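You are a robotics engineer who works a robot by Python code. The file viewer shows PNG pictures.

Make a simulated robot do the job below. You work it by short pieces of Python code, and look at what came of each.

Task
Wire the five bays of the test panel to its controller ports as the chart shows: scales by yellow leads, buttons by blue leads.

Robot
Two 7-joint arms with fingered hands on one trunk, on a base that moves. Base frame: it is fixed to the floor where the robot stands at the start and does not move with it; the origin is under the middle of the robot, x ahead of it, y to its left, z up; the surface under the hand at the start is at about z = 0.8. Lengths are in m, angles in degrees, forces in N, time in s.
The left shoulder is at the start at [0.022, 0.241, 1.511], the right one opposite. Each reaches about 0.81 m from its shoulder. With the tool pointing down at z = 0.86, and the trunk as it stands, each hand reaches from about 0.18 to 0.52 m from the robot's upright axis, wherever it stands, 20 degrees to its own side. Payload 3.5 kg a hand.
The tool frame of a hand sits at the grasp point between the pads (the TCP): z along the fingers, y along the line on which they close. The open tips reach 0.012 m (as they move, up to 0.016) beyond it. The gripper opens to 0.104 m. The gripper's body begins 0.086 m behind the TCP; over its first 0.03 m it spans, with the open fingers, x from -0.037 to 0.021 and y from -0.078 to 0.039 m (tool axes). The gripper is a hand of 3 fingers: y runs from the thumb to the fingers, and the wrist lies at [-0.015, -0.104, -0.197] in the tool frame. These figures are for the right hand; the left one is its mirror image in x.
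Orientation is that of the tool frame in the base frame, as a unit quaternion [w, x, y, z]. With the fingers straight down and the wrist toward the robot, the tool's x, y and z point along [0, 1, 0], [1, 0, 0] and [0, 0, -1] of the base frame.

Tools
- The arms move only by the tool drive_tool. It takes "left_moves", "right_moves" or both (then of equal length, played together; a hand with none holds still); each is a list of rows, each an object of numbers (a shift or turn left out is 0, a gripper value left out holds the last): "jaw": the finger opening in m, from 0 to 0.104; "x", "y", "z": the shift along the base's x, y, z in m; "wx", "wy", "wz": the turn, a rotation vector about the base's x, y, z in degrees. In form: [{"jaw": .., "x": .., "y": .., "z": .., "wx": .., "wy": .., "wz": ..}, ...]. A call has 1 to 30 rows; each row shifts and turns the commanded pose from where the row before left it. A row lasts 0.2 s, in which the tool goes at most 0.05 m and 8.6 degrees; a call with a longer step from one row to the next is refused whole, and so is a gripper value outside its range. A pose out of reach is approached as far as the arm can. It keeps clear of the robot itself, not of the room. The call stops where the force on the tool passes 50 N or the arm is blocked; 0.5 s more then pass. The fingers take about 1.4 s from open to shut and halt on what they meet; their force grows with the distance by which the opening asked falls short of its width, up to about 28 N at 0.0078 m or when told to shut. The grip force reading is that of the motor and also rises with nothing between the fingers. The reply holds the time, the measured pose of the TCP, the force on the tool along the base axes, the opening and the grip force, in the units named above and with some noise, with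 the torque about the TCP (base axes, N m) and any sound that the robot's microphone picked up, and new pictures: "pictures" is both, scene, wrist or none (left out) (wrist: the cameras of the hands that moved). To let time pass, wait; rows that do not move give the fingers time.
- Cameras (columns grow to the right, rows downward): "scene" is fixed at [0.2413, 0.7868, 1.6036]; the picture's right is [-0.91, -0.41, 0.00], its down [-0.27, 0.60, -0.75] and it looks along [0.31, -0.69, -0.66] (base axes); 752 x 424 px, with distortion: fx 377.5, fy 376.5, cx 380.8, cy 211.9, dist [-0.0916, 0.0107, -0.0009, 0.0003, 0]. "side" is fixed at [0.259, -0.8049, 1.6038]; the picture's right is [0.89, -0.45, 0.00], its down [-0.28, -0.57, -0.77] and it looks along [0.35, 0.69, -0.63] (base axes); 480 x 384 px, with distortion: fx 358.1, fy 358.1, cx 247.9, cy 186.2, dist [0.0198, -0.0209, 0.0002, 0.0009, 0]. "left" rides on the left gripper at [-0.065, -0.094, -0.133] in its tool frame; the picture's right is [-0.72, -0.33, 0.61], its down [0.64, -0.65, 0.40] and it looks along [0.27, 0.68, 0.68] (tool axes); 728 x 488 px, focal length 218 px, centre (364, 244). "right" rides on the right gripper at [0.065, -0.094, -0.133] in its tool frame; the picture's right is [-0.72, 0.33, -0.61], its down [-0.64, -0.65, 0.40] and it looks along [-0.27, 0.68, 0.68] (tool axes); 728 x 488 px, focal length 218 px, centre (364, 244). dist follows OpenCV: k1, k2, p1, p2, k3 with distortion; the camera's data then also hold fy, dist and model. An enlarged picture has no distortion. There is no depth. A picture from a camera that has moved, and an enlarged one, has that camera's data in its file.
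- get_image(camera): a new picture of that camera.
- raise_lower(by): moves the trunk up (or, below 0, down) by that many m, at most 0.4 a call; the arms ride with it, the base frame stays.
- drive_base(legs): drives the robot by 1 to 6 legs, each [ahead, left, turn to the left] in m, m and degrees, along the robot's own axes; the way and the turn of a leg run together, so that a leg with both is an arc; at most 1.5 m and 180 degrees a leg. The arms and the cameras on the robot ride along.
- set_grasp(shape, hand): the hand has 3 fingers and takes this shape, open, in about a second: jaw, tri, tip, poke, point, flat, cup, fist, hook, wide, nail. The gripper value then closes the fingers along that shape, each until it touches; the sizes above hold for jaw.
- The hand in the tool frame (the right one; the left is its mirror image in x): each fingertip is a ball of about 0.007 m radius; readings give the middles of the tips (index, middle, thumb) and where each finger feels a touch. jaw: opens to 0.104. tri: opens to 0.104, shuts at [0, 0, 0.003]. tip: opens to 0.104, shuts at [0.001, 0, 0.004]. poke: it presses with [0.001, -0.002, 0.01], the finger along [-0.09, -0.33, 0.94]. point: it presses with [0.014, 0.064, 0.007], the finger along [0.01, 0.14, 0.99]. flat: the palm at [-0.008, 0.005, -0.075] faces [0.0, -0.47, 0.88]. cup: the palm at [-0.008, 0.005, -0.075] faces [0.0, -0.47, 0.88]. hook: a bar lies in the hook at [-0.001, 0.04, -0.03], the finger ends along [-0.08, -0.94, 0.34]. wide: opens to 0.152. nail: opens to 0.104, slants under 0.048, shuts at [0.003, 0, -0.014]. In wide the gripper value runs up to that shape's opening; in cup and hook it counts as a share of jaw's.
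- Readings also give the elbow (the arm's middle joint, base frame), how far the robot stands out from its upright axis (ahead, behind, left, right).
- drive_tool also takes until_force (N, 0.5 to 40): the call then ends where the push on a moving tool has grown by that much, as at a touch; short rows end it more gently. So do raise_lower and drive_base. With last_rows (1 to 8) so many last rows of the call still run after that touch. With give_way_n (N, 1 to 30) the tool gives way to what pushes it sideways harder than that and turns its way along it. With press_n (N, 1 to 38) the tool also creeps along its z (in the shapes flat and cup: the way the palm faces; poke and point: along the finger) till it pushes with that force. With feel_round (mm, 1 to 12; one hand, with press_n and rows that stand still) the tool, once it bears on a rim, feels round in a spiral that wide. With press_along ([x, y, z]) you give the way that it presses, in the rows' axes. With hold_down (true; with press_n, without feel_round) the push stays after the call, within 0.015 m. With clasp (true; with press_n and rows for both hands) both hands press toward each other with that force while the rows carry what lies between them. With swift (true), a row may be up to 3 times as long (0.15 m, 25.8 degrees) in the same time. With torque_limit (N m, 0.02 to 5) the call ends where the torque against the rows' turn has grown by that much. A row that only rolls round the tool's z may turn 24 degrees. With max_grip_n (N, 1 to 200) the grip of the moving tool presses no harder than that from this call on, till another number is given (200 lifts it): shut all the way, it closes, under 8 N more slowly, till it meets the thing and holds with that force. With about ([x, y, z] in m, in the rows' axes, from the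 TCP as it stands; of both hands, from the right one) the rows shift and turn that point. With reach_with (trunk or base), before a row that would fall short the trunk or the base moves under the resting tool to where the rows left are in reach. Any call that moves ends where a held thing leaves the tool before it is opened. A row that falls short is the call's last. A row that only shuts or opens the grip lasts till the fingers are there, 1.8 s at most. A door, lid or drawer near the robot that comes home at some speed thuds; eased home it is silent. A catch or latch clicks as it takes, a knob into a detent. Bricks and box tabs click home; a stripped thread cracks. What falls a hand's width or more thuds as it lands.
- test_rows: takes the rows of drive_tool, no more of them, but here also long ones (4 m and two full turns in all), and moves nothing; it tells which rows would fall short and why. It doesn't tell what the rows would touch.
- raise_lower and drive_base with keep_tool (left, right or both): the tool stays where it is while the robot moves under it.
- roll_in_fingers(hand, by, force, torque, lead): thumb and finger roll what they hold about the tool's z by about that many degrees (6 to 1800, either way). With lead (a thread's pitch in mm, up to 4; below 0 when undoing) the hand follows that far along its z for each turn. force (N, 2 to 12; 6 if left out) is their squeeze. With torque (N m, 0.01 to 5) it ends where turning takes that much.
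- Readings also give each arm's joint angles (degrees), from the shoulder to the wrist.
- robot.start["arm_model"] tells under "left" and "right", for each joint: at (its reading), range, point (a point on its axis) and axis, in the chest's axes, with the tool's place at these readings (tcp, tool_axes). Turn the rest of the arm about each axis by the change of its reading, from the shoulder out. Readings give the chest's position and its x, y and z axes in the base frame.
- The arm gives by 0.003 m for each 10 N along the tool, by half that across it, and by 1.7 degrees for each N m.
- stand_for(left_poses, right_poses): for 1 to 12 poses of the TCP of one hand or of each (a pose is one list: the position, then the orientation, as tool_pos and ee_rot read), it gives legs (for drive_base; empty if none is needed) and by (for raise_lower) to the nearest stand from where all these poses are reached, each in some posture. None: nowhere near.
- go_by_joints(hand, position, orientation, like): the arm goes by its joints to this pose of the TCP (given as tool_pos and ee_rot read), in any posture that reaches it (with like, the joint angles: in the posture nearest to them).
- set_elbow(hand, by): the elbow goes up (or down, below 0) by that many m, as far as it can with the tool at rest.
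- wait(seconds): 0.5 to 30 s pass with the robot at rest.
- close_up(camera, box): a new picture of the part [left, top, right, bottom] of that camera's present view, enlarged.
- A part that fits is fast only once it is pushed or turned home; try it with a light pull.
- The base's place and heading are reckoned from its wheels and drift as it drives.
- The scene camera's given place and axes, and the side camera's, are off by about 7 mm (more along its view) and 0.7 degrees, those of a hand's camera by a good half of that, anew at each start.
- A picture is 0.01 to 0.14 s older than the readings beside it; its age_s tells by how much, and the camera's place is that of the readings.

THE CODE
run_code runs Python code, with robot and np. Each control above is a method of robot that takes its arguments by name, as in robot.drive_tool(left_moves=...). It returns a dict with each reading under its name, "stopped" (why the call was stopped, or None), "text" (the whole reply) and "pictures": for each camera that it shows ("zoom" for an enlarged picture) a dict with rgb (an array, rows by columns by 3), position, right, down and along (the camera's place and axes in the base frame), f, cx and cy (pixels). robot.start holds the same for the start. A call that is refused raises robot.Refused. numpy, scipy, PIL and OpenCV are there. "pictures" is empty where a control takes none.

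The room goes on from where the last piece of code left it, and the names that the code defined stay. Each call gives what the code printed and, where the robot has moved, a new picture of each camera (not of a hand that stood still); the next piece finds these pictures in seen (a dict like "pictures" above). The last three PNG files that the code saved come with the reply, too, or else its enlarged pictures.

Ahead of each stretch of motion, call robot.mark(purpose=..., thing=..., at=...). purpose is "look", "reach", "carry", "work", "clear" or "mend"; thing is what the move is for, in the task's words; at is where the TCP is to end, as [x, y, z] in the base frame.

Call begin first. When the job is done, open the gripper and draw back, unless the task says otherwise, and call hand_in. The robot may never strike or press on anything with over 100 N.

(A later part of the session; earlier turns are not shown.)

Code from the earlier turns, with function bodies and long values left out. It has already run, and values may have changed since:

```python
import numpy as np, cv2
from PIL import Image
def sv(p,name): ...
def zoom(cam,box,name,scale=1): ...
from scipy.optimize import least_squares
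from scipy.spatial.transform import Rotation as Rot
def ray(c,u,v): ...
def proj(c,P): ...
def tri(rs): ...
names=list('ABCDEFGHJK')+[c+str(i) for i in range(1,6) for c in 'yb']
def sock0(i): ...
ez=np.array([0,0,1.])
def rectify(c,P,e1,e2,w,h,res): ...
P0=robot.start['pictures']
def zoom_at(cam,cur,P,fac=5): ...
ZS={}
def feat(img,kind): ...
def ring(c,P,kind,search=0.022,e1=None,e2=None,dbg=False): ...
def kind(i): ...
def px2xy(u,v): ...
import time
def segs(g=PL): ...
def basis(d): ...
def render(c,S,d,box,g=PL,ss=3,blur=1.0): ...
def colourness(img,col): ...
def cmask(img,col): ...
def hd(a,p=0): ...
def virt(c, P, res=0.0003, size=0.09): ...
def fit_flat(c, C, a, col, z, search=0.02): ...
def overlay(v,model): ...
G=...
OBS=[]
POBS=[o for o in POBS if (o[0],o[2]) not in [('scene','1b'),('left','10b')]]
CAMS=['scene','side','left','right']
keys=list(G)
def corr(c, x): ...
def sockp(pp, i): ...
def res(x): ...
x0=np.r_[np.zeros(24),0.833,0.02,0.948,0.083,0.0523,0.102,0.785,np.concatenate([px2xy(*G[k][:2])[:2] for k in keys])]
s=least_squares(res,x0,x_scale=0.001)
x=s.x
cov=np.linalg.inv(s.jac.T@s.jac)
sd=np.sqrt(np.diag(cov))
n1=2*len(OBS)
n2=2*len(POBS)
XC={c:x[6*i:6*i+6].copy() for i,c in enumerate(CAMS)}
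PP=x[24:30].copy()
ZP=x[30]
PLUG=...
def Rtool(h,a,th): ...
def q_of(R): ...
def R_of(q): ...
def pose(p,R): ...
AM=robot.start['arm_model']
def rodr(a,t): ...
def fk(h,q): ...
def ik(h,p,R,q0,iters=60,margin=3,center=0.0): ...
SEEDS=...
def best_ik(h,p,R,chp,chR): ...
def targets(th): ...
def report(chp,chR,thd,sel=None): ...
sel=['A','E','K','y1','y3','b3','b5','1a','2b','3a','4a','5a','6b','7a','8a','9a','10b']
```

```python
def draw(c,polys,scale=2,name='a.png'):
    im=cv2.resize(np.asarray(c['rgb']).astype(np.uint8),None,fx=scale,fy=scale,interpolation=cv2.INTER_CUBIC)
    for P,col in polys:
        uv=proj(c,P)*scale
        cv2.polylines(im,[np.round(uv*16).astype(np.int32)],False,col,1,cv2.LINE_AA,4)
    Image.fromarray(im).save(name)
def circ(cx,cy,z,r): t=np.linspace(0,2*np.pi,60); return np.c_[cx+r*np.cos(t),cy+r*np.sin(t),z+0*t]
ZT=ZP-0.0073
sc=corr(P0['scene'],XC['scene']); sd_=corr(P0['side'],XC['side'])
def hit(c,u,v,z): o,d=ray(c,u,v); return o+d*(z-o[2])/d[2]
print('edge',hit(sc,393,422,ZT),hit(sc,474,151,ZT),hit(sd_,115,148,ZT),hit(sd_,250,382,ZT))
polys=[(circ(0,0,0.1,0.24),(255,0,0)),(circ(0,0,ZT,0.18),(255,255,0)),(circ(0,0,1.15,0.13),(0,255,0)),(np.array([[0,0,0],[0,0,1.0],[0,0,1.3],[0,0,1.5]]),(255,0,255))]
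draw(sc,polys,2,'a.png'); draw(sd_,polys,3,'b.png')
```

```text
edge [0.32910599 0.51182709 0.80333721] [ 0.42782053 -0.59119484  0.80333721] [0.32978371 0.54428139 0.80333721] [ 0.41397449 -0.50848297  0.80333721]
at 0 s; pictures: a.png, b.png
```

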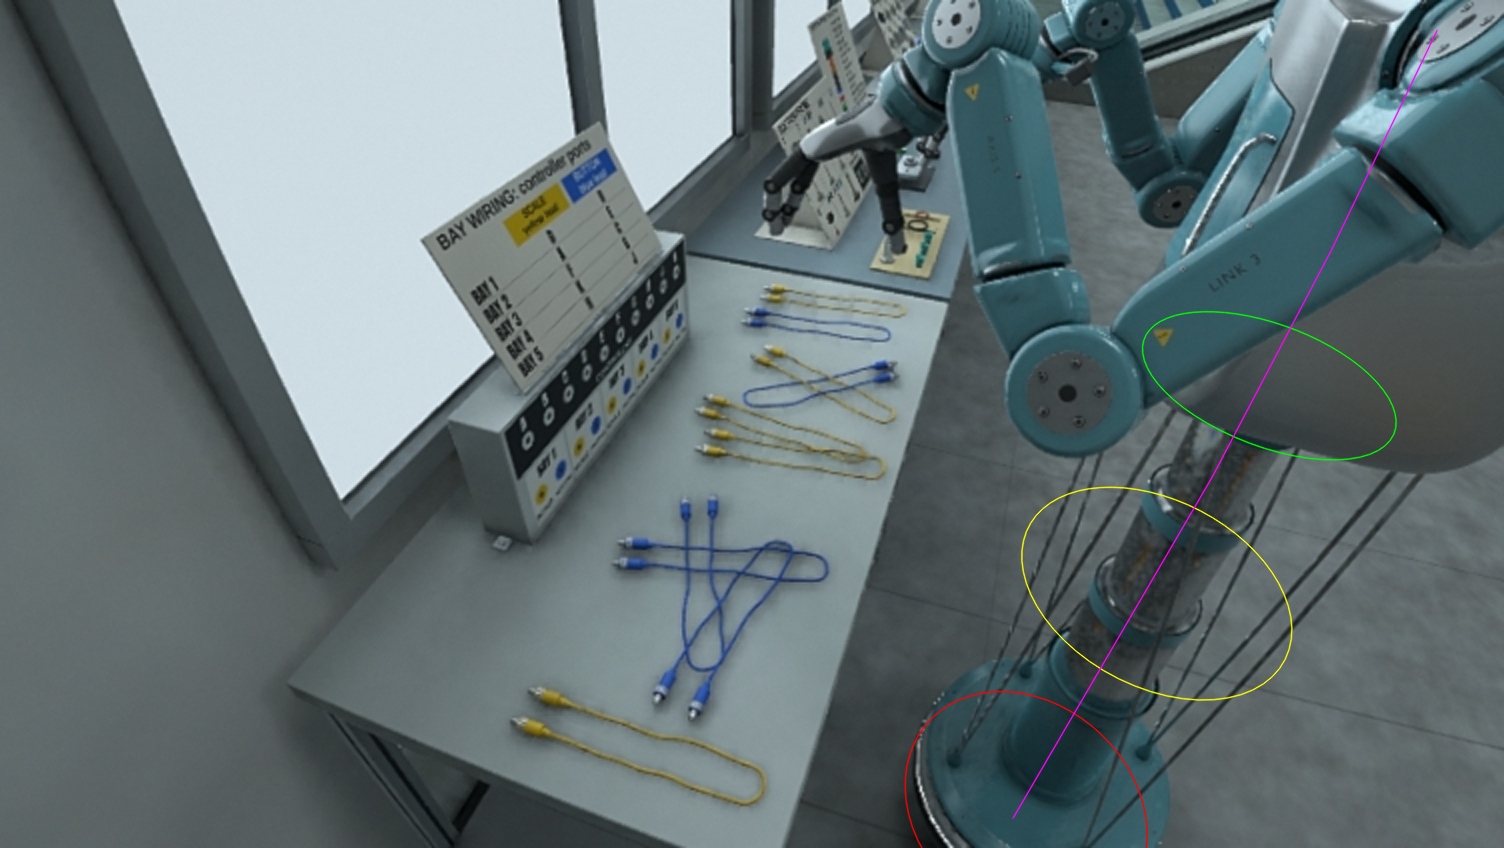

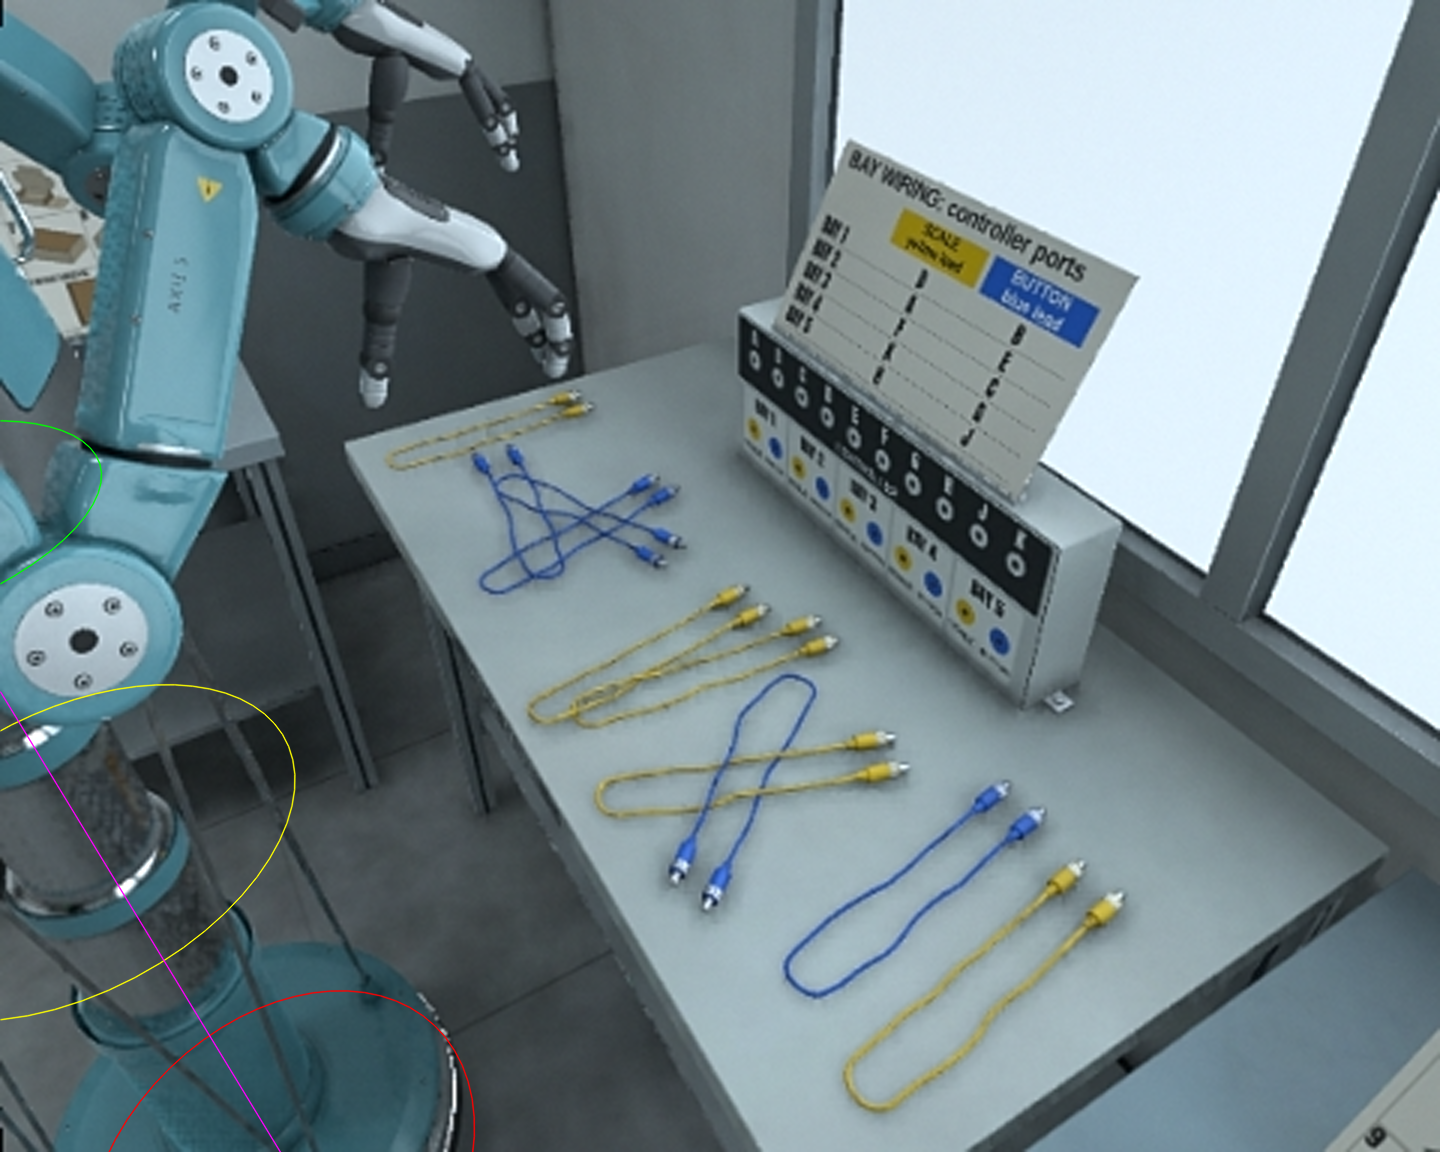

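```python
z=corr(robot.close_up(camera='scene',box=[450,0,752,424])['pictures']['zoom'],XC['scene'])
polys=[]
for xx,col in [(0.05,(0,255,0)),(0.10,(255,255,0)),(0.15,(255,0,0)),(0.2,(255,0,255))]:
    polys.append((np.array([[xx,0,zz] for zz in np.linspace(0.2,1.5,30)]),col))
for zz in [0.8,0.9,1.0,1.1,1.2,1.3]: polys.append((np.array([[xx,0,zz] for xx in np.linspace(-0.2,0.2,9)]),(0,255,255)))
draw(sc,polys,2.5,'a.png')
im=Image.open('a.png').crop((1100,0,1880,1060)); im.save('a.png')
print(robot.test_rows(right_moves=[dict(x=0.4,z=-0.4)])['text'])
```

```text
right hand would fall short: row 1 (row 1: the arm is stretched; short by 0.225 m and 0.0 degrees; the last pose is in reach with the trunk moved by -0.5 m; with reach_with the robot looks for a place from which the rows are in reach)
right fingertips at the last pose, as now bent (base frame): [[0.836, -0.152, 0.849], [0.837, -0.169, 0.848], [0.719, -0.158, 0.85]]
at 0 s; pictures: scene, side, a.png
```

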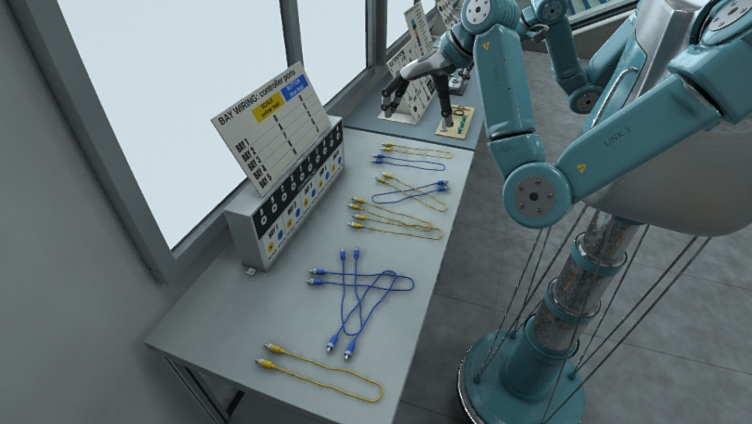

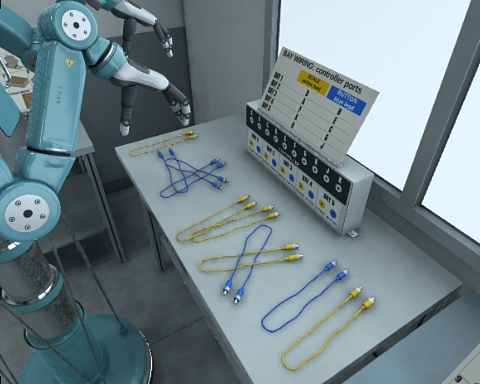

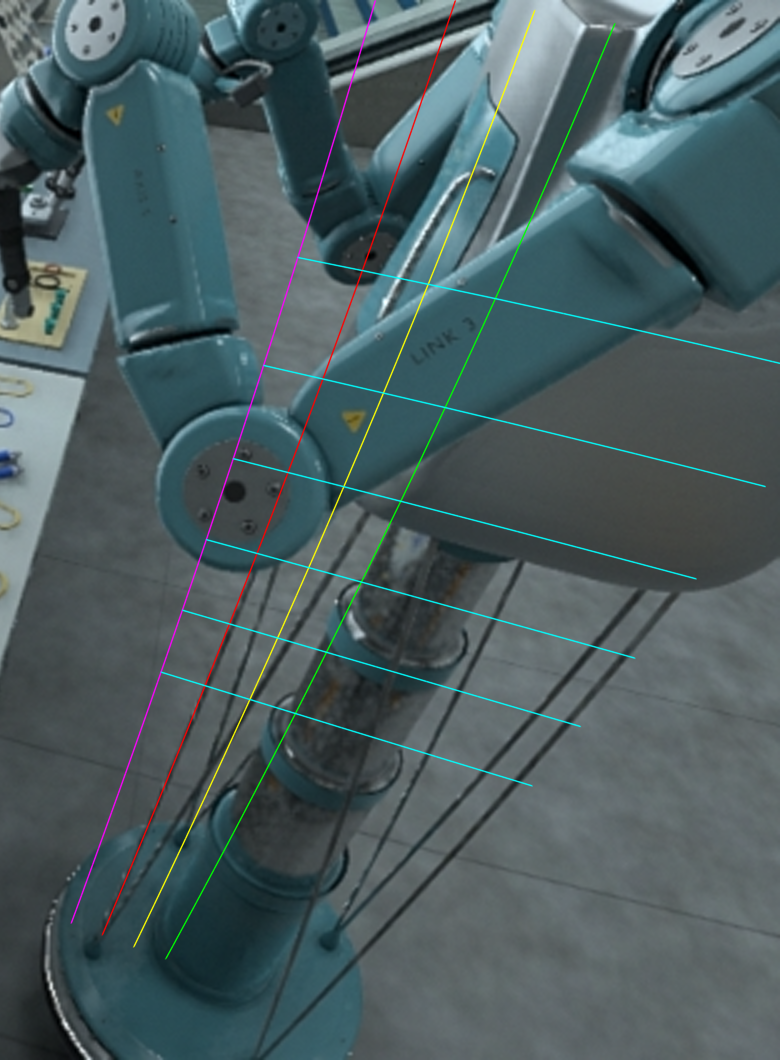

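```python
robot.mark(purpose='reach',thing='the leads on the table',at=[0.449,0.151,0.98])
r=robot.raise_lower(by=-0.3); print(r['text']); LAST=r
```

```text
clock: 4.2
left_tool_pos: [0.4475, 0.1512, 0.9808]
left_ee_rot: [0.0, 0.707, 0.707, -0.001]
left_force: [-1.2, -0.1, 0.1]
left_ft_torque: [0.0, -0.01, 0.02]
left_grip_width: 0.1034
left_gripper_force: 0.0
left_shape: jaw
left_fingertips: [[-0.0061, 0.059, 0.0027], [0.0114, 0.0595, 0.0034], [0.0003, -0.059, 0.0016]]
left_joint angles: [39.5, 21.6, -31.8, 131.4, 17.3, -114.8, 42.2]
left_elbow: [0.2382, 0.3373, 0.983]
right_tool_pos: [0.3814, -0.1576, 0.9446]
right_ee_rot: [-0.008, 0.707, 0.707, -0.006]
right_force: [0.5, 0.3, -0.8]
right_ft_torque: [-0.02, 0.01, 0.01]
right_grip_width: 0.1036
right_gripper_force: 0.1
right_shape: jaw
right_fingertips: [[0.0061, 0.0577, 0.0033], [-0.0103, 0.0591, 0.0035], [0.0001, -0.059, 0.002]]
right_joint angles: [12.0, -6.7, -15.3, 143.6, -14.5, -114.2, 4.1]
right_elbow: [0.1179, -0.2001, 0.9167]
trunk travel left (down, up): [-0.306, 0.448]
robot x, y, heading: [-0.0008, -0.0005, 0.1]
stands out: [0.524, 0.24, 0.407, 0.299]
chest position: [0.0437, 0.0002, 1.2144]
chest axes: [[0.9927, 0.0, -0.121], [0.0, 1.0, 0.0001], [0.121, -0.0001, 0.9927]]
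at 4 s; pictures: scene, right, left, side
```

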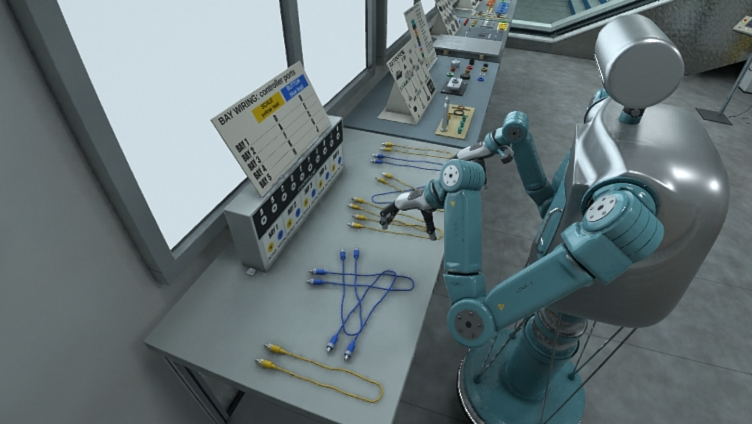

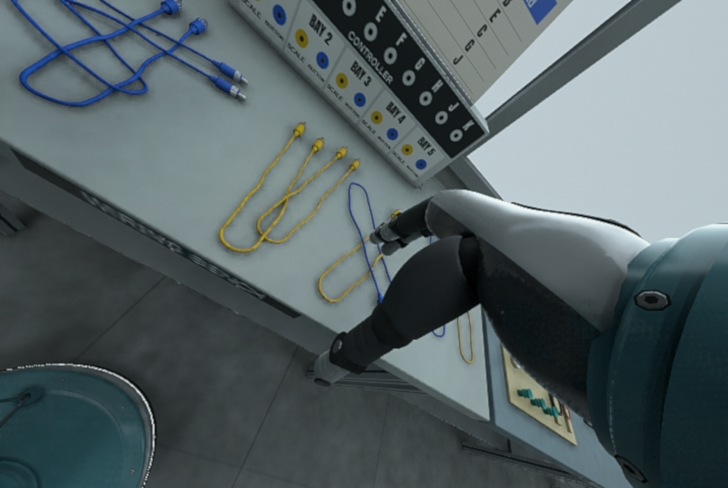

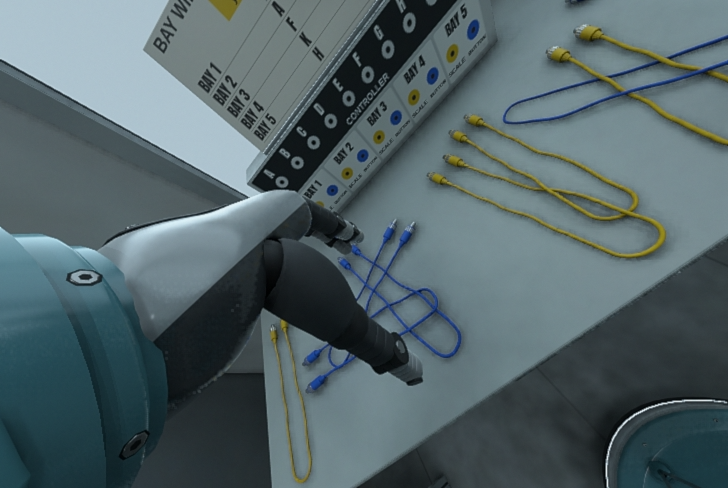

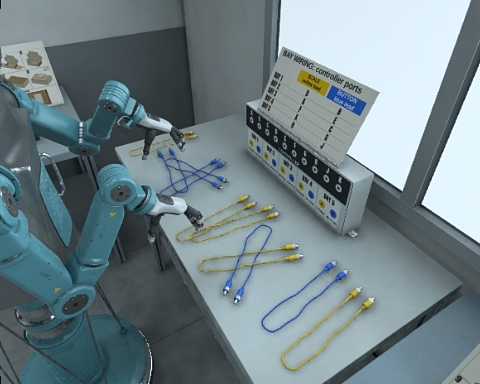

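```python
chR0=np.array(LAST['chest axes']).T; chp0=np.array(LAST['chest position'])
def chest_at(bx,by,yaw):
    Rz=Rot.from_euler('z',yaw,degrees=True).as_matrix(); return np.array([bx,by,0])+Rz@chp0,Rz@chR0
sel=['A','D','F','K','y1','b2','y3','b3','y4','b5','1a','1b','2a','3a','3b','4a','4b','5a','6b','7a','8a','8b','9a','10a','10b']
for bx,by,yaw,thd in [(0.19,-0.03,5,15),(0.19,-0.03,5,20),(0.19,-0.03,5,25),(0.19,-0.03,5,30),(0.17,-0.03,5,25)]:
    print(bx,by,yaw,thd); report(*chest_at(bx,by,yaw),thd,sel)
```

```text
0.19 -0.03 5 15
left A D F K(60) y1 b2 y3 b3 y4 b5(68) 1a 1b 2a 3a 3b 4a 4b 5a 6b 7a(30) 8a(187) 8b(205) 9a(158) 10a(215) 10b(246)
right A(47) D F K y1(63) b2 y3 b3 y4 b5 1a(251) 1b(213) 2a(45) 3a 3b 4a(195) 4b(255) 5a 6b 7a 8a 8b 9a 10a 10b(26)
0.19 -0.03 5 20
left A D F K(50) y1 b2 y3 b3 y4 b5(62) 1a 1b 2a 3a 3b 4a 4b 5a 6b 7a(18) 8a(176) 8b(194) 9a(142) 10a(214) 10b(254)
right A(39) D F K y1(54) b2 y3 b3 y4 b5 1a(248) 1b(215) 2a(37) 3a 3b 4a(206) 4b(211) 5a 6b 7a 8a 8b 9a 10a 10b(16)
0.19 -0.03 5 25
left A D F K(43) y1 b2 y3 b3 y4 b5(55) 1a 1b 2a 3a 3b 4a 4b 5a 6b 7a(3) 8a(165) 8b(185) 9a(143) 10a(199) 10b(268)
right A(33) D F K y1(51) b2 y3 b3 y4 b5 1a(238) 1b(206) 2a(34) 3a 3b 4a(171) 4b(233) 5a 6b 7a 8a 8b 9a 10a 10b(8)
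0.19 -0.03 5 30
left A D F K(43) y1 b2 y3 b3 y4 b5(54) 1a 1b 2a 3a 3b 4a 4b 5a 6b 7a 8a(151) 8b(171) 9a(115) 10a(230) 10b(255)
right A(28) D F K y1(44) b2 y3 b3 y4 b5 1a(254) 1b(220) 2a(20) 3a(18) 3b(1) 4a(194) 4b(201) 5a 6b 7a 8a 8b 9a 10a 10b
0.17 -0.03 5 25
left A D F K(58) y1 b2 y3 b3 y4 b5(70) 1a 1b 2a 3a 3b 4a 4b 5a 6b 7a(23) 8a(164) 8b(181) 9a(151) 10a(211) 10b(258)
right A(45) D F K y1(59) b2 y3 b3 y4 b5 1a(250) 1b(217) 2a(36) 3a(2) 3b 4a(201) 4b(171) 5a 6b 7a 8a 8b 9a 10a 10b(23)
at 4 s; pictures: none, as the robot has not moved
```

```python
T=targets(0)
need={'left':['A','D','y1','b2','y3','1a','1b','2a','3a','3b','4a','4b','5a'],'right':['F','K','y3','b3','b5','6a','7a','8a','8b','9a','9b','10a','10b']}
def stretch(h,p,R,chp,chR):
    w=p+R@np.array([-0.015 if h=='right' else 0.015,-0.104,-0.197]); s=chp+chR@AM[h]['point'][1]
    return np.linalg.norm(w-s)
for bx,by,yaw in [(0.19,-0.03,5),(0.2,-0.06,5),(0.2,-0.08,5),(0.2,-0.06,0),(0.2,-0.04,0),(0.2,-0.06,10)]:
    chp,chR=chest_at(bx,by,yaw); print(bx,by,yaw)
    for h in need:
        print('  ',h,' '.join('%s:%d%s'%(k,1000*stretch(h,T[k][0],Rtool(h,T[k][1],np.radians(18)),chp,chR),'' if best_ik(h,T[k][0],Rtool(h,T[k][1],np.radians(18)),chp,chR)[1]<5e-4 else '!') for k in need[h]))
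print(np.linalg.norm(fk('left',[0,0,0,2,0,0,0])[3][5]-AM['left']['point'][1]),max(np.linalg.norm(fk('left',[0,0,0,a,0,0,0])[3][5]-AM['left']['point'][1]) for a in range(2,40)))
```

```text
0.19 -0.03 5
   left A:514 D:510 y1:535 b2:531 y3:539 1a:568 1b:544 2a:423 3a:517 3b:493 4a:316 4b:291 5a:428
   right F:516 K:515 y3:548 b3:536 b5:535 6a:449 7a:403 8a:276 8b:279 9a:532 9b:555 10a:575 10b:602!
0.2 -0.06 5
   left A:513 D:500 y1:534 b2:521 y3:527 1a:584! 1b:558 2a:425 3a:510 3b:485 4a:325 4b:302 5a:413
   right F:516 K:503 y3:551 b3:536 b5:523 6a:449 7a:392 8a:283 8b:281 9a:514 9b:535 10a:553 10b:578
0.2 -0.08 5
   left A:520 D:500 y1:540 b2:521 y3:525 1a:599! 1b:572 2a:433 3a:512 3b:486 4a:336 4b:313 5a:410
   right F:523 K:502 y3:560 b3:543 b5:523 6a:455 7a:391 8a:292 8b:288 9a:508 9b:528 10a:544 10b:569
0.2 -0.06 0
   left A:495 D:479 y1:516 b2:501 y3:506 1a:575 1b:548 2a:411 3a:491 3b:466 4a:316 4b:295 5a:395
   right F:537 K:523 y3:572 b3:557 b5:543 6a:468 7a:409 8a:297 8b:296 9a:530 9b:550 10a:567 10b:592!
0.2 -0.04 0
   left A:488 D:479 y1:510 b2:501 y3:508 1a:560 1b:534 2a:403 3a:489 3b:465 4a:306 4b:284 5a:398
   right F:531 K:524 y3:564 b3:550 b5:544 6a:463 7a:410 8a:288 8b:290 9a:536 9b:557 10a:576 10b:602!
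0.2 -0.06 10
   left A:533 D:521 y1:552 b2:541 y3:547 1a:594! 1b:569 2a:441 3a:529 3b:504 4a:336 4b:310 5a:432
   right F:494 K:483 y3:531 b3:515 b5:505 6a:430 7a:376 8a:269 8b:267 9a:499 9b:521 10a:541 10b:567
0.5809196501981203 0.5828455857672543
at 4 s; pictures: none, as the robot has not moved
```

```python
def light(c): return {k:v for k,v in c.items() if k!='rgb'}
SO=[(cam,light(c),k,uv,0,0) for cam,c,k,uv in OBS]   # cam, camera data, socket, pixel, stand, view id
PO=[(cam,light(c),k,uv,0,0) for cam,c,k,uv,a,e in POBS]
VIEW=[0]
def inview(c,P,m=12):
    if (P-c['position'])@c['along']<0.03: return False
    u,v=proj(c,P)[0]; H,W=c['rgb'].shape[:2]; return m<u<W-m and m<v<H-m
def look_sockets(cam,stand,idx,cur=None,search=0.006,store=True,fac=None):
    cur=cur or robot.get_image(camera=cam)['pictures'][cam]; cc=corr(cur,XC[cam]); VIEW[0]+=1; out={}; z=None
    e=np.array([np.sin(PP[3]),-np.cos(PP[3]),0])
    for k in idx:
        P=sockp(PP,k)
        if not inview(cc,P): continue
        if z is None or not inview(corr(z,XC[cam]),P,m=10+0.02*z['f']/np.linalg.norm(P-cc['position'])):
            dist=np.linalg.norm(P-cc['position']); z=zoom_at(cam,cc,P,fac or float(np.clip(dist*9,2,6)))
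        zc=corr(z,XC[cam]); d=ring(zc,P,kind(k),search=search,e1=e)
        if d and d['score']>0.85 and d['rms']<0.0002:
            out[k]=d['Q']-P
            if store: SO.append((cam,light(z),k,d['uv'],stand,VIEW[0]))
    return out
def look_plugs(cam,stand,ks,cur=None):
    cur=cur or robot.get_image(camera=cam)['pictures'][cam]; cc=corr(cur,XC[cam]); out={}
    for k in ks:
        p=PLUG[k]
        if not inview(cc,p['C']): continue
        z=zoom_at(cam,cc,p['C'],float(np.clip(np.linalg.norm(p['C']-cc['position'])*9,2,6))); zc=corr(z,XC[cam])
        f=fit_flat(zc,p['C'],p['a'],p['col'],ZP,0.006); out[k]=(np.round((f['C']-p['C'])*1000,1),round(f['err'],2))
        if f['err']<0.19: PO.append((cam,light(z),k,proj(zc,f['C'])[0],stand,VIEW[0]))
    return out
for cam,ks in [('left',['2b','3b','4b','5a','6b','7b']),('right',['2a','3b','5a','6b'])]:
    o=look_sockets(cam,0,range(20)); print(cam,{names[k]:np.round(v*1000,1).tolist() for k,v in o.items()})
    print(look_plugs(cam,0,ks))
robot.mark(purpose='reach',thing='the leads and the test panel',at=[0.63,0.13,0.98])
r=robot.drive_base(legs=[[0.192,-0.068,5]]); print(r['text']); LAST=r
```

```text
left {'A': [-0.0, 0.4, -0.5], 'B': [-0.0, 0.4, -0.6], 'C': [-0.0, 0.6, -0.6], 'D': [-0.0, 0.6, -0.7], 'E': [-0.1, 0.7, -0.8], 'F': [-0.1, 0.9, -0.8], 'G': [-0.1, 0.9, -0.9], 'H': [-0.1, 1.1, -0.9], 'b1': [-0.1, 0.6, -0.4], 'y2': [-0.1, 0.7, -0.4], 'b2': [-0.1, 0.9, -0.5], 'y3': [-0.1, 0.9, -0.6], 'b3': [-0.1, 0.8, -0.6], 'y4': [-0.1, 1.0, -0.7], 'b4': [-0.1, 1.2, -0.7], 'y5': [-0.1, 1.3, -0.8], 'b5': [-0.1, 1.5, -0.8]}
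{'2b': (array([-3.2, -0.8,  0. ]), 0.3), '3b': (array([-0.4,  1.2,  0. ]), 0.2), '4b': (array([0.4, 0.2, 0. ]), 0.18), '5a': (array([-0.6,  1. ,  0. ]), 0.18), '6b': (array([-0.8,  1.5,  0. ]), 0.19), '7b': (array([-1.1,  2.7,  0. ]), 0.2)}
right {'E': [0.2, -2.3, -0.0], 'F': [0.2, -2.3, 0.1], 'G': [0.2, -2.4, 0.2], 'H': [0.2, -2.5, 0.3], 'J': [0.2, -2.5, 0.4], 'K': [0.2, -2.7, 0.5], 'b1': [0.2, -2.5, -0.3], 'y2': [0.2, -2.4, -0.2], 'b2': [0.2, -2.4, -0.2], 'y3': [0.2, -2.5, -0.1], 'b3': [0.2, -2.7, -0.0], 'y4': [0.2, -2.7, 0.0], 'b4': [0.2, -2.7, 0.1], 'y5': [0.2, -2.8, 0.2], 'b5': [0.2, -2.8, 0.3]}
{'3b': (array([-0.7, -2. ,  0. ]), 0.21), '5a': (array([-0.4, -2.5,  0. ]), 0.16), '6b': (array([ 0. , -2.5,  0. ]), 0.16)}
clock: 6.1
left_tool_pos: [0.6284, 0.1293, 0.9813]
left_ee_rot: [0.0, 0.675, 0.738, 0.0]
left_force: [0.6, 0.7, -0.5]
left_ft_torque: [0.03, -0.01, -0.04]
left_grip_width: 0.1034
left_gripper_force: 0.0
left_shape: jaw
left_fingertips: [[-0.0061, 0.059, 0.0027], [0.0114, 0.0595, 0.0034], [0.0003, -0.059, 0.0016]]
left_joint angles: [39.5, 21.5, -31.8, 131.3, 17.3, -114.7, 42.2]
left_elbow: [0.4051, 0.2954, 0.9838]
right_tool_pos: [0.5875, -0.1845, 0.9452]
right_ee_rot: [-0.008, 0.676, 0.737, -0.005]
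right_force: [0.1, -0.5, -0.7]
right_ft_torque: [0.01, 0.01, 0.04]
right_grip_width: 0.1036
right_gripper_force: 0.2
right_shape: jaw
right_fingertips: [[0.0061, 0.0577, 0.0033], [-0.0103, 0.0591, 0.0035], [0.0001, -0.059, 0.002]]
right_joint angles: [12.1, -6.7, -15.2, 143.5, -14.5, -114.2, 4.0]
right_elbow: [0.33, -0.2454, 0.9177]
trunk travel left (down, up): [-0.308, 0.446]
robot x, y, heading: [0.1943, -0.0604, 5.1]
stands out: [0.524, 0.24, 0.407, 0.299]
chest position: [0.2378, -0.058, 1.2139]
chest axes: [[0.9889, 0.0865, -0.121], [-0.0871, 0.9962, 0.0001], [0.1205, 0.0104, 0.9927]]
at 6 s; pictures: scene, right, left, side, 143_zoom.png, 144_zoom.png, 145_zoom.png
```

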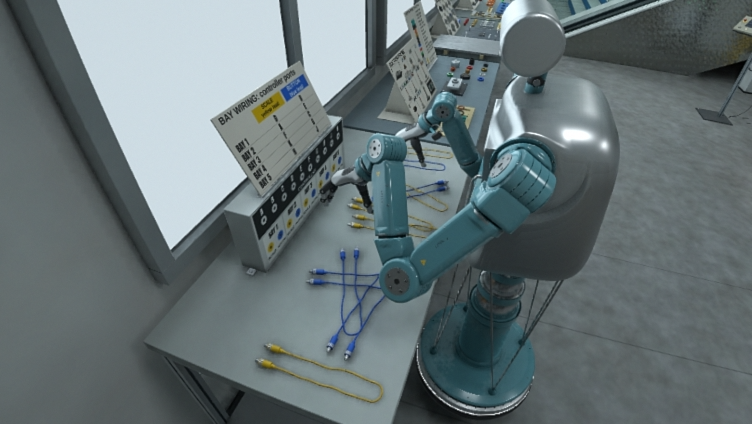

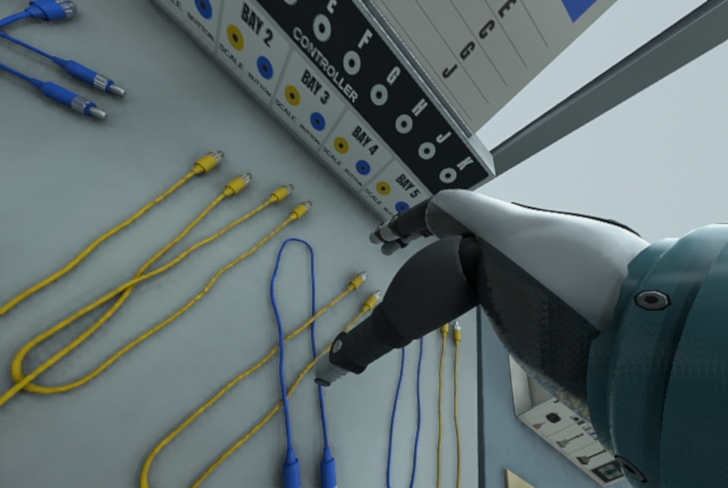

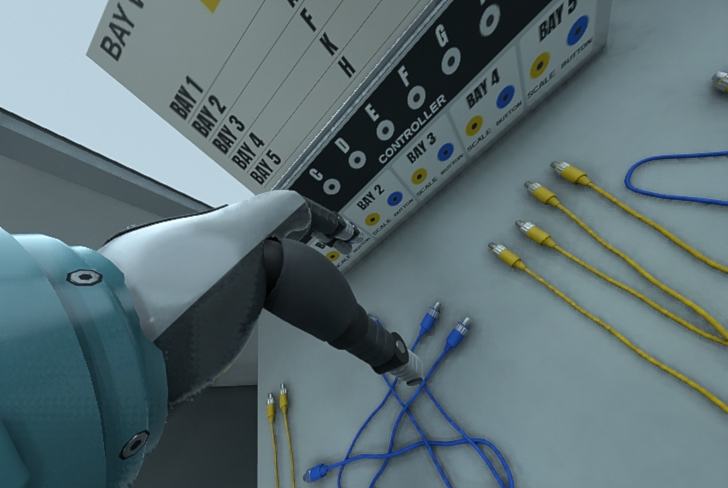

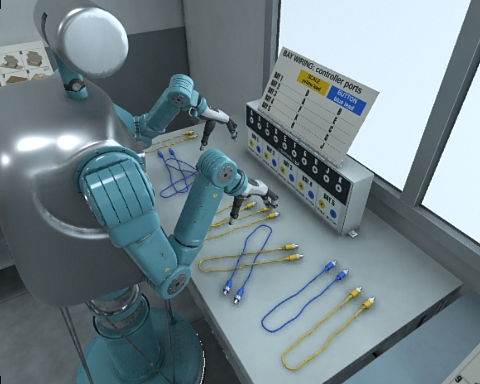

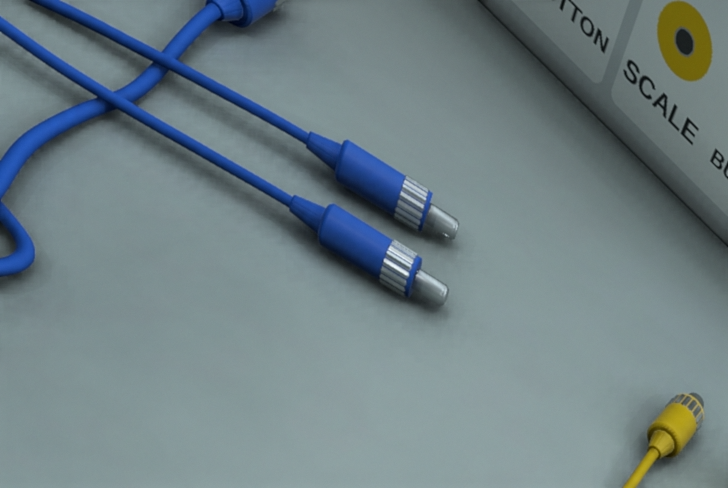

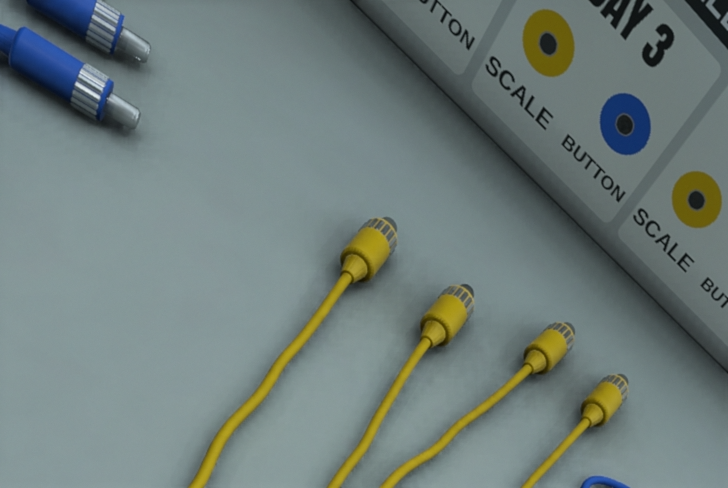

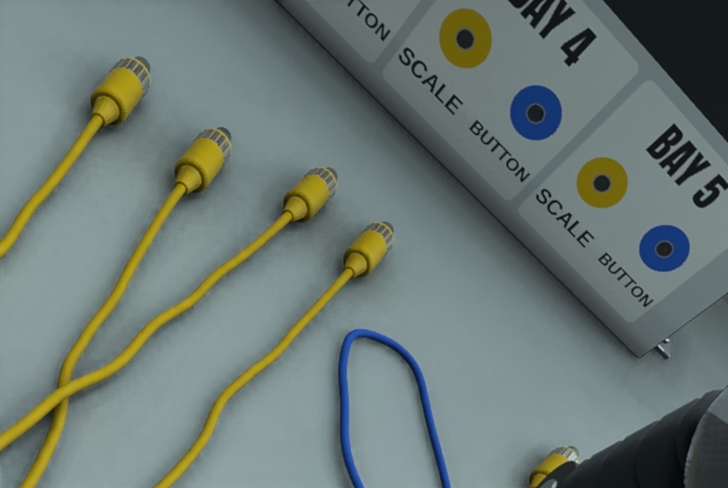

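```python
ps=[robot.get_image(camera='left') for _ in range(5)]
print(ps[0].keys())
for p in ps: c=p['pictures']['left']; print(c['position'],c['along'],c['right'])
for cam,ks in [('left',['3a','3b','5a','5b','6a','6b','1a']),('right',['3a','3b','5a','5b','6a','6b','7a'])]:
    o=look_sockets(cam,1,range(20),search=0.012); print(cam,{names[k]:np.round(v*1000,1).tolist() for k,v in o.items()})
    print(look_plugs(cam,1,ks))
Image.new('RGB',(8,8)).save('a.png')
```

```text
dict_keys(['stopped', 'text', 'taken', 'pictures'])
[0.5388 0.0544 1.1122] [ 0.6571  0.3267 -0.6794] [-0.2637 -0.7446 -0.6132]
[0.5388 0.0544 1.1122] [ 0.6571  0.3267 -0.6794] [-0.2637 -0.7446 -0.6132]
[0.5388 0.0544 1.1122] [ 0.6571  0.3267 -0.6794] [-0.2637 -0.7446 -0.6132]
[0.5388 0.0544 1.1122] [ 0.6571  0.3267 -0.6794] [-0.2637 -0.7446 -0.6132]
[0.5388 0.0544 1.1122] [ 0.6571  0.3267 -0.6794] [-0.2637 -0.7446 -0.6132]
left {'C': [0.2, -2.7, -1.1], 'D': [0.2, -2.2, -1.1], 'E': [0.1, -1.6, -1.1], 'F': [0.1, -1.0, -1.2], 'G': [0.0, -0.5, -1.2], 'H': [-0.0, 0.0, -1.3], 'y2': [0.2, -2.6, -0.1], 'b2': [0.2, -2.0, -0.1], 'y3': [0.1, -1.6, -0.2], 'b3': [0.1, -1.2, -0.3], 'y4': [0.1, -0.7, -0.3], 'b4': [0.0, -0.1, -0.3], 'y5': [-0.0, 0.4, -0.4], 'b5': [-0.1, 0.9, -0.5]}
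{'3a': (array([ 1.7, -1.7,  0. ]), 0.2), '3b': (array([ 2.2, -1.5,  0. ]), 0.2), '5a': (array([ 1.2, -1.4,  0. ]), 0.21), '5b': (array([ 1.1, -1. ,  0. ]), 0.21), '6a': (array([ 0.8, -0.6,  0. ]), 0.2), '6b': (array([ 0.9, -0.3,  0. ]), 0.21), '1a': (array([ 1.8, -5.4,  0. ]), 0.21)}
right {'E': [0.3, -3.9, 1.3], 'F': [0.3, -3.1, 1.4], 'G': [0.2, -2.5, 1.5], 'H': [0.1, -1.8, 1.6], 'J': [0.1, -1.0, 1.6], 'K': [0.0, -0.5, 1.7], 'y2': [0.5, -5.6, 2.6], 'b2': [0.4, -4.8, 2.7], 'y3': [0.4, -4.1, 2.7], 'b3': [0.3, -3.5, 2.8], 'y4': [0.2, -2.7, 2.9], 'b4': [0.2, -2.0, 2.9], 'y5': [0.1, -1.3, 3.0]}
{'3a': (array([ 4.8, -2.1,  0. ]), 0.17), '3b': (array([ 4.7, -2.4,  0. ]), 0.18), '5a': (array([ 4.5, -2.1,  0. ]), 0.18), '5b': (array([ 4.5, -2. ,  0. ]), 0.18), '6a': (array([ 4.6, -1.9,  0. ]), 0.17), '6b': (array([ 4.7, -1.8,  0. ]), 0.16), '7a': (array([ 4.4, -1.7,  0. ]), 0.18)}
at 6 s; pictures: a.png
```

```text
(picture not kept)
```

```python
DR=np.zeros(3)
def drift(c,D):
    Rz=Rot.from_euler('z',D[2]).as_matrix(); o=dict(c); piv=np.array([0.2,-0.06,0])
    o['position']=Rz@(c['position']-piv)+piv+np.array([D[0],D[1],0])
    for k in('right','down','along'): o[k]=Rz@c[k]
    return o
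def cal(c,name):
    o=corr(c,XC[name]); return drift(o,DR) if name in('scene','side') else o
def projn(c,P): return proj(c,P)
PL0={k:v['C'].copy() for k,v in PLUG.items()}
def bundle(sp=0.0003,sr=0.04,verbose=True):
    global XC,PP,ZP,DR,ZT
    views=sorted({(o[0],o[5]) for o in SO+PO if o[0] in('left','right')})
    # group observations by camera pose
    grp={}
    for typ,L in (('s',SO),('p',PO)):
        for cam,c,k,uv,st,vid in L:
            g=grp.setdefault((cam,vid,st),dict(c=c,s=[],p=[]))
            g[typ].append((k,(uv[0]-c['cx'])/c['f'],(uv[1]-c['cy'])/c['f']))
    def res(x):
        X={c:x[6*i:6*i+6] for i,c in enumerate(CAMS)}; pp=x[24:30]; zp=x[30]; D=x[31:34]; pl=x[34:74].reshape(-1,2); V=x[74:].reshape(-1,6); r=[];r2=[]
        S=np.array([sockp(pp,i) for i in range(20)])
        for (cam,vid,st),g in grp.items():
            xx=X[cam]+(V[views.index((cam,vid))] if cam in('left','right') else 0)
            c=corr(g['c'],xx); c.pop('dist',None); c.update(f=1,cx=0,cy=0); c.pop('fy',None)
            if st==0: c=drift(c,D)
            if g['s']:
                P=S[[o[0] for o in g['s']]]; r.append(((proj(c,P)-np.array([o[1:] for o in g['s']]))*((P-c['position'])@c['along'])[:,None]).ravel()/0.0001)
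            if g['p']:
                P=np.array([np.r_[pl[keys.index(o[0])],zp] for o in g['p']]); r2.append(((proj(c,P)-np.array([o[1:] for o in g['p']]))*((P-c['position'])@c['along'])[:,None]).ravel()/0.0003)
        pr=[]
        for c in CAMS:
            s=1 if c in('scene','side') else 0.55
            pr+=[X[c][:3]/(np.array([0.004,0.004,0.006])*s),X[c][3:]/(np.radians(0.45)*s)]
        pr+=[D/np.array([0.01,0.01,0.02]),(V/np.array([sp]*3+[np.radians(sr)]*3)).ravel()]
        res.n=(sum(map(len,r)),sum(map(len,r2)))
        return np.concatenate(r+r2+pr)
    x0=np.r_[np.concatenate([XC[c] for c in CAMS]),PP,ZP,DR,np.concatenate([PL0[k][:2] for k in keys]),np.zeros(6*len(views))]
    s=least_squares(res,x0,x_scale=0.001,max_nfev=15); x=s.x; sd=np.sqrt(np.diag(np.linalg.inv(s.jac.T@s.jac)))
    XC={c:x[6*i:6*i+6].copy() for i,c in enumerate(CAMS)}; PP=x[24:30].copy(); ZP=x[30]; DR=x[31:34].copy(); ZT=ZP-0.0073
    for i,k in enumerate(keys): PL0[k]=np.r_[x[34+2*i:36+2*i],ZP]
    if verbose:
        for i,c in enumerate(CAMS): print(c,np.round(x[6*i:6*i+3]*1000,1),np.round(np.degrees(x[6*i+3:6*i+6]),2),'sd',np.round(sd[6*i:6*i+3]*1000,1),np.round(np.degrees(sd[6*i+3:6*i+6]),2))
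        print('panel',np.round(x[24:31],5),round(np.degrees(x[27]),2),'sd',np.round(sd[24:31]*1000,2)); print('drift',np.round(DR*1000,1))
        n1,n2=res.n; print('rms',np.sqrt(np.mean(s.fun[:n1]**2))*0.1,np.sqrt(np.mean(s.fun[n1:n1+n2]**2))*0.3)
        for v,V in zip(views,x[74:].reshape(-1,6)): print(v,np.round(V[:3]*1000,2),np.round(np.degrees(V[3:]),3))
t0=time.time(); bundle(); print(time.time()-t0)
for k in keys: PLUG[k]['C']=PL0[k].copy(); PLUG[k]['a']+=DR[2]
```

```text
scene [-3.8 -0.8 -2.8] [ 0.61  0.79 -0.27] sd [2.3 1.6 1.9] [0.02 0.09 0.08]
side [-1.8  0.6  0.2] [ 0.53  0.18 -0.29] sd [2.3 1.6 1.9] [0.02 0.1  0.08]
left [-1.4 -1.4  0.4] [-0.52 -0.08  0.17] sd [1.4 1.4 1.8] [0.08 0.06 0.09]
right [-0.9  2.2  0.1] [ 0.4   0.02 -0.04] sd [1.4 1.4 1.8] [0.08 0.06 0.09]
panel [0.82799 0.01743 0.96074 0.08484 0.05192 0.09986 0.80879] 4.86 sd [1.66 1.63 1.69 2.22 0.05 0.11 1.72]
drift [ 3.5 -1.1  0. ]
rms 0.04343836281985515 0.14892869753107718
('left', 0) [0.31 0.08 0.34] [-0.043  0.001  0.033]
('left', 1) [ 0.51  0.36 -0.29] [-0.006  0.079  0.009]
('left', 3) [-0.84 -0.46 -0.04] [ 0.035 -0.082 -0.037]
('right', 0) [ 0.46  0.17 -0.24] [-0.022  0.099 -0.002]
('right', 2) [-0.47 -0.71  0.49] [ 0.051 -0.067 -0.019]
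('right', 4) [-0.01  0.58 -0.25] [-0.019 -0.032  0.02 ]
1.7697300910949707
at 6 s; pictures: none, as the robot has not moved
```

```python
from scipy.interpolate import PchipInterpolator
from scipy.spatial.transform import Slerp
def cur(h,r=None):
    r=r or LAST; return np.array(r[h+'_tool_pos'],float),R_of(r[h+'_ee_rot'])
def Rg(h,a,thd=18,rolld=5):
    R=Rtool(h,a,np.radians(thd)); s=1 if h=='right' else -1
    return Rot.from_rotvec(s*np.radians(rolld)*hd(a)).as_matrix()@R
def sample(wps,n=None,vmax=0.04,wmax=7.5,ease=True):
    # wps: list of (p,R); gives the poses after each row, on a rounded path
    ps=np.array([w[0] for w in wps]); Rs=Rot.from_matrix([w[1] for w in wps])
    seg=[max(np.linalg.norm(ps[i+1]-ps[i])/vmax,np.degrees((Rs[i+1]*Rs[i].inv()).magnitude())/wmax,1e-3) for i in range(len(ps)-1)]
    t=np.r_[0,np.cumsum(seg)]; P=PchipInterpolator(t,ps) if len(ps)>2 else (lambda s:ps[0]+np.outer(s/t[-1],ps[1]-ps[0])); S=Slerp(t,Rs)
    m=n or max(1,int(np.ceil(t[-1]+(1.0 if ease else 0))))
    while True:
        w=np.ones(m)
        if ease and m>=4: w[0]=0.5; w[-1]=0.35; w[-2]=0.8
        s=np.clip(np.cumsum(w)/w.sum()*t[-1],0,t[-1]); pp=np.vstack([ps[0],P(s)]); RR=[wps[0][1]]+list(S(s).as_matrix())
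        ok=all(np.linalg.norm(pp[i+1]-pp[i])<0.0495 and np.degrees(Rot.from_matrix(RR[i+1]@RR[i].T).magnitude())<8.5 for i in range(m))
        if ok or n: break
        m+=1
    return pp,RR
def to_rows(pp,RR,jaw=None):
    rows=[]
    for i in range(len(pp)-1):
        d=pp[i+1]-pp[i]; w=np.degrees(Rot.from_matrix(RR[i+1]@RR[i].T).as_rotvec())
        row=dict(x=float(d[0]),y=float(d[1]),z=float(d[2]),wx=float(w[0]),wy=float(w[1]),wz=float(w[2]))
        if jaw is not None: row['jaw']=float(jaw)
        rows.append(row)
    return rows
def plan(goals,jaws={},**kw):
    # goals: hand -> list of (p,R)
    W={h:[cur(h)]+list(g) for h,g in goals.items()}
    n=max(len(sample(w,**kw)[0])-1 for w in W.values())
    return {h+'_moves':to_rows(*sample(w,n=n,**kw),jaw=jaws.get(h)) for h,w in W.items()}
def brief(r,hs=('left','right')):
    for h in hs:
        print(h,'pos',r[h+'_tool_pos'],'F',r[h+'_force'],'T',r[h+'_ft_torque'],'w',r[h+'_grip_width'],'gf',r[h+'_gripper_force'],'q',r[h+'_joint angles'],'elbow',r[h+'_elbow'])
    print('clock',r['clock'],'stopped',r['stopped'],'chest',r['chest position'])
    std=('clock','left_','right_','trunk','robot x','stands','chest')
    for l in r['text'].split('\n'):
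        if not l.startswith(std) or 'touch' in l: print('  >',l)
def run(mv,quiet=False,**kw):
    global LAST
    r=robot.drive_tool(**mv,**kw); LAST=r
    if not quiet: brief(r,[k.split('_')[0] for k in mv])
    return r
def perr(h,p,R):
    p0,R0=cur(h); return np.round((p0-p)*1000,1),np.round(np.degrees(Rot.from_matrix(R0@R.T).as_rotvec()),2)
SG=0.006   # the TCP this far behind the middle of the body
def grasp_pose(h,k,thd=18,rolld=5,up=0.0):
    p=PLUG[k]; R=Rg(h,p['a'],thd,rolld)
    mid=R@np.array([0.003 if h=='right' else -0.003,0,0.0035])   # between index and thumb
    f=hd(p['a']); mid=mid-f*(mid@f)
    return p['C']-SG*f-mid+up*ez,R
for h,k in (('left','5a'),('right','9a')):
    p,R=grasp_pose(h,k); print(h,p,np.round(R,3),'tips z',[round((p+R@np.array(t))[2]-ZT,4) for t in ([0.006*(1 if h=='right' else -1),0.0145,0.004],[-0.011*(1 if h=='right' else -1),0.0145,0.004],[0,-0.0145,0.003])])
gl=grasp_pose('left','5a',up=0.045); gr=grasp_pose('right','9a',up=0.06)
mv=plan({'left':[gl],'right':[gr]},jaws={'left':0.028,'right':0.028}); print(len(mv['left_moves']))
print(robot.test_rows(**mv)['text'])
```

```text
left [0.65720772 0.02131137 0.81303383] [[ 0.927  0.196  0.319]
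 [ 0.213 -0.977 -0.021]
 [ 0.308  0.087 -0.947]] tips z [np.float64(0.0072), np.float64(0.0124), np.float64(0.0074)]
right [ 0.74862835 -0.34157273  0.81303383] [[-0.933 -0.224  0.282]
 [-0.188  0.971  0.15 ]
 [-0.308  0.087 -0.947]] tips z [np.float64(0.0072), np.float64(0.0124), np.float64(0.0074)]
15
every row is in reach
left fingertips at the last pose, as now bent (base frame): [[0.664, -0.037, 0.858], [0.68, -0.035, 0.863], [0.646, 0.078, 0.851]]
right fingertips at the last pose, as now bent (base frame): [[0.731, -0.286, 0.872], [0.747, -0.281, 0.877], [0.763, -0.398, 0.865]]
at 6 s; pictures: scene, side
```

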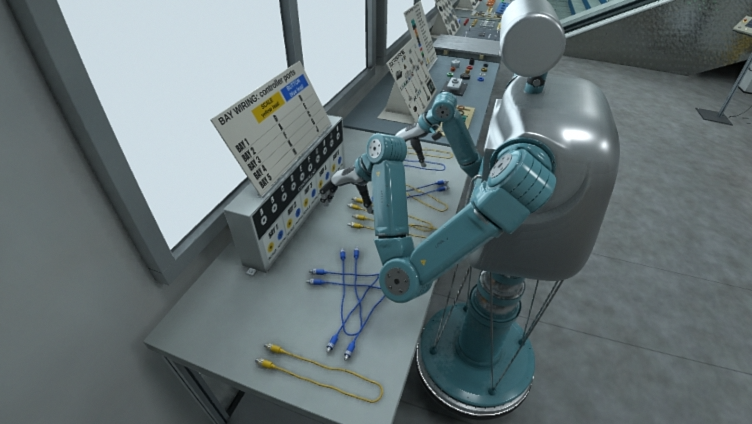

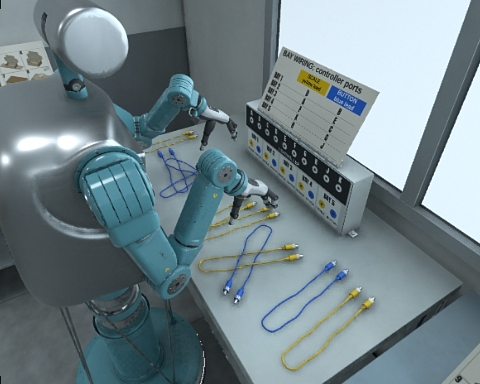

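```python
robot.mark(purpose='reach',thing='yellow lead for bay 2 scale (left hand), blue lead for bay 5 button (right hand)',at=gl[0].tolist())
r=run(mv); print(perr('left',*gl),perr('right',*gr)); print(r['left_fingertips'],r['right_fingertips'])
```

```text
left pos [0.6579, 0.0193, 0.8578] F [0.3, 0.1, -0.4] T [-0.02, 0.02, -0.01] w 0.0255 gf 0.0 q [42.1, 29.9, -53.1, 106.4, 52.9, -58.0, -34.7] elbow [0.3969, 0.3309, 0.9999]
right pos [0.7505, -0.3405, 0.8724] F [0.1, 0.5, 0.2] T [-0.01, 0.02, 0.03] w 0.0259 gf 0.1 q [40.0, 33.8, -5.8, 70.0, 77.4, -95.1, -102.4] elbow [0.4547, -0.4461, 1.0132]
clock 9.5 stopped None chest [0.2382, -0.058, 1.2136]
  > left joints allow a turn about the tool's z of: [190.0, -80.0]
  > right joints allow a turn about the tool's z of: [130.0, -100.0]
(array([ 0.7, -2. , -0.2]), array([-0.03,  0.09, -0.28])) (array([ 1.9,  1.1, -0.6]), array([-0.15, -0.2 , -0.04]))
[[-0.0057, 0.0205, 0.0039], [0.0106, 0.021, 0.004], [0.0001, -0.0222, 0.0024]] [[0.0068, 0.0213, 0.0037], [-0.0112, 0.0205, 0.0037], [-0.0005, -0.022, 0.0023]]
at 9 s; pictures: scene, right, left, side
```

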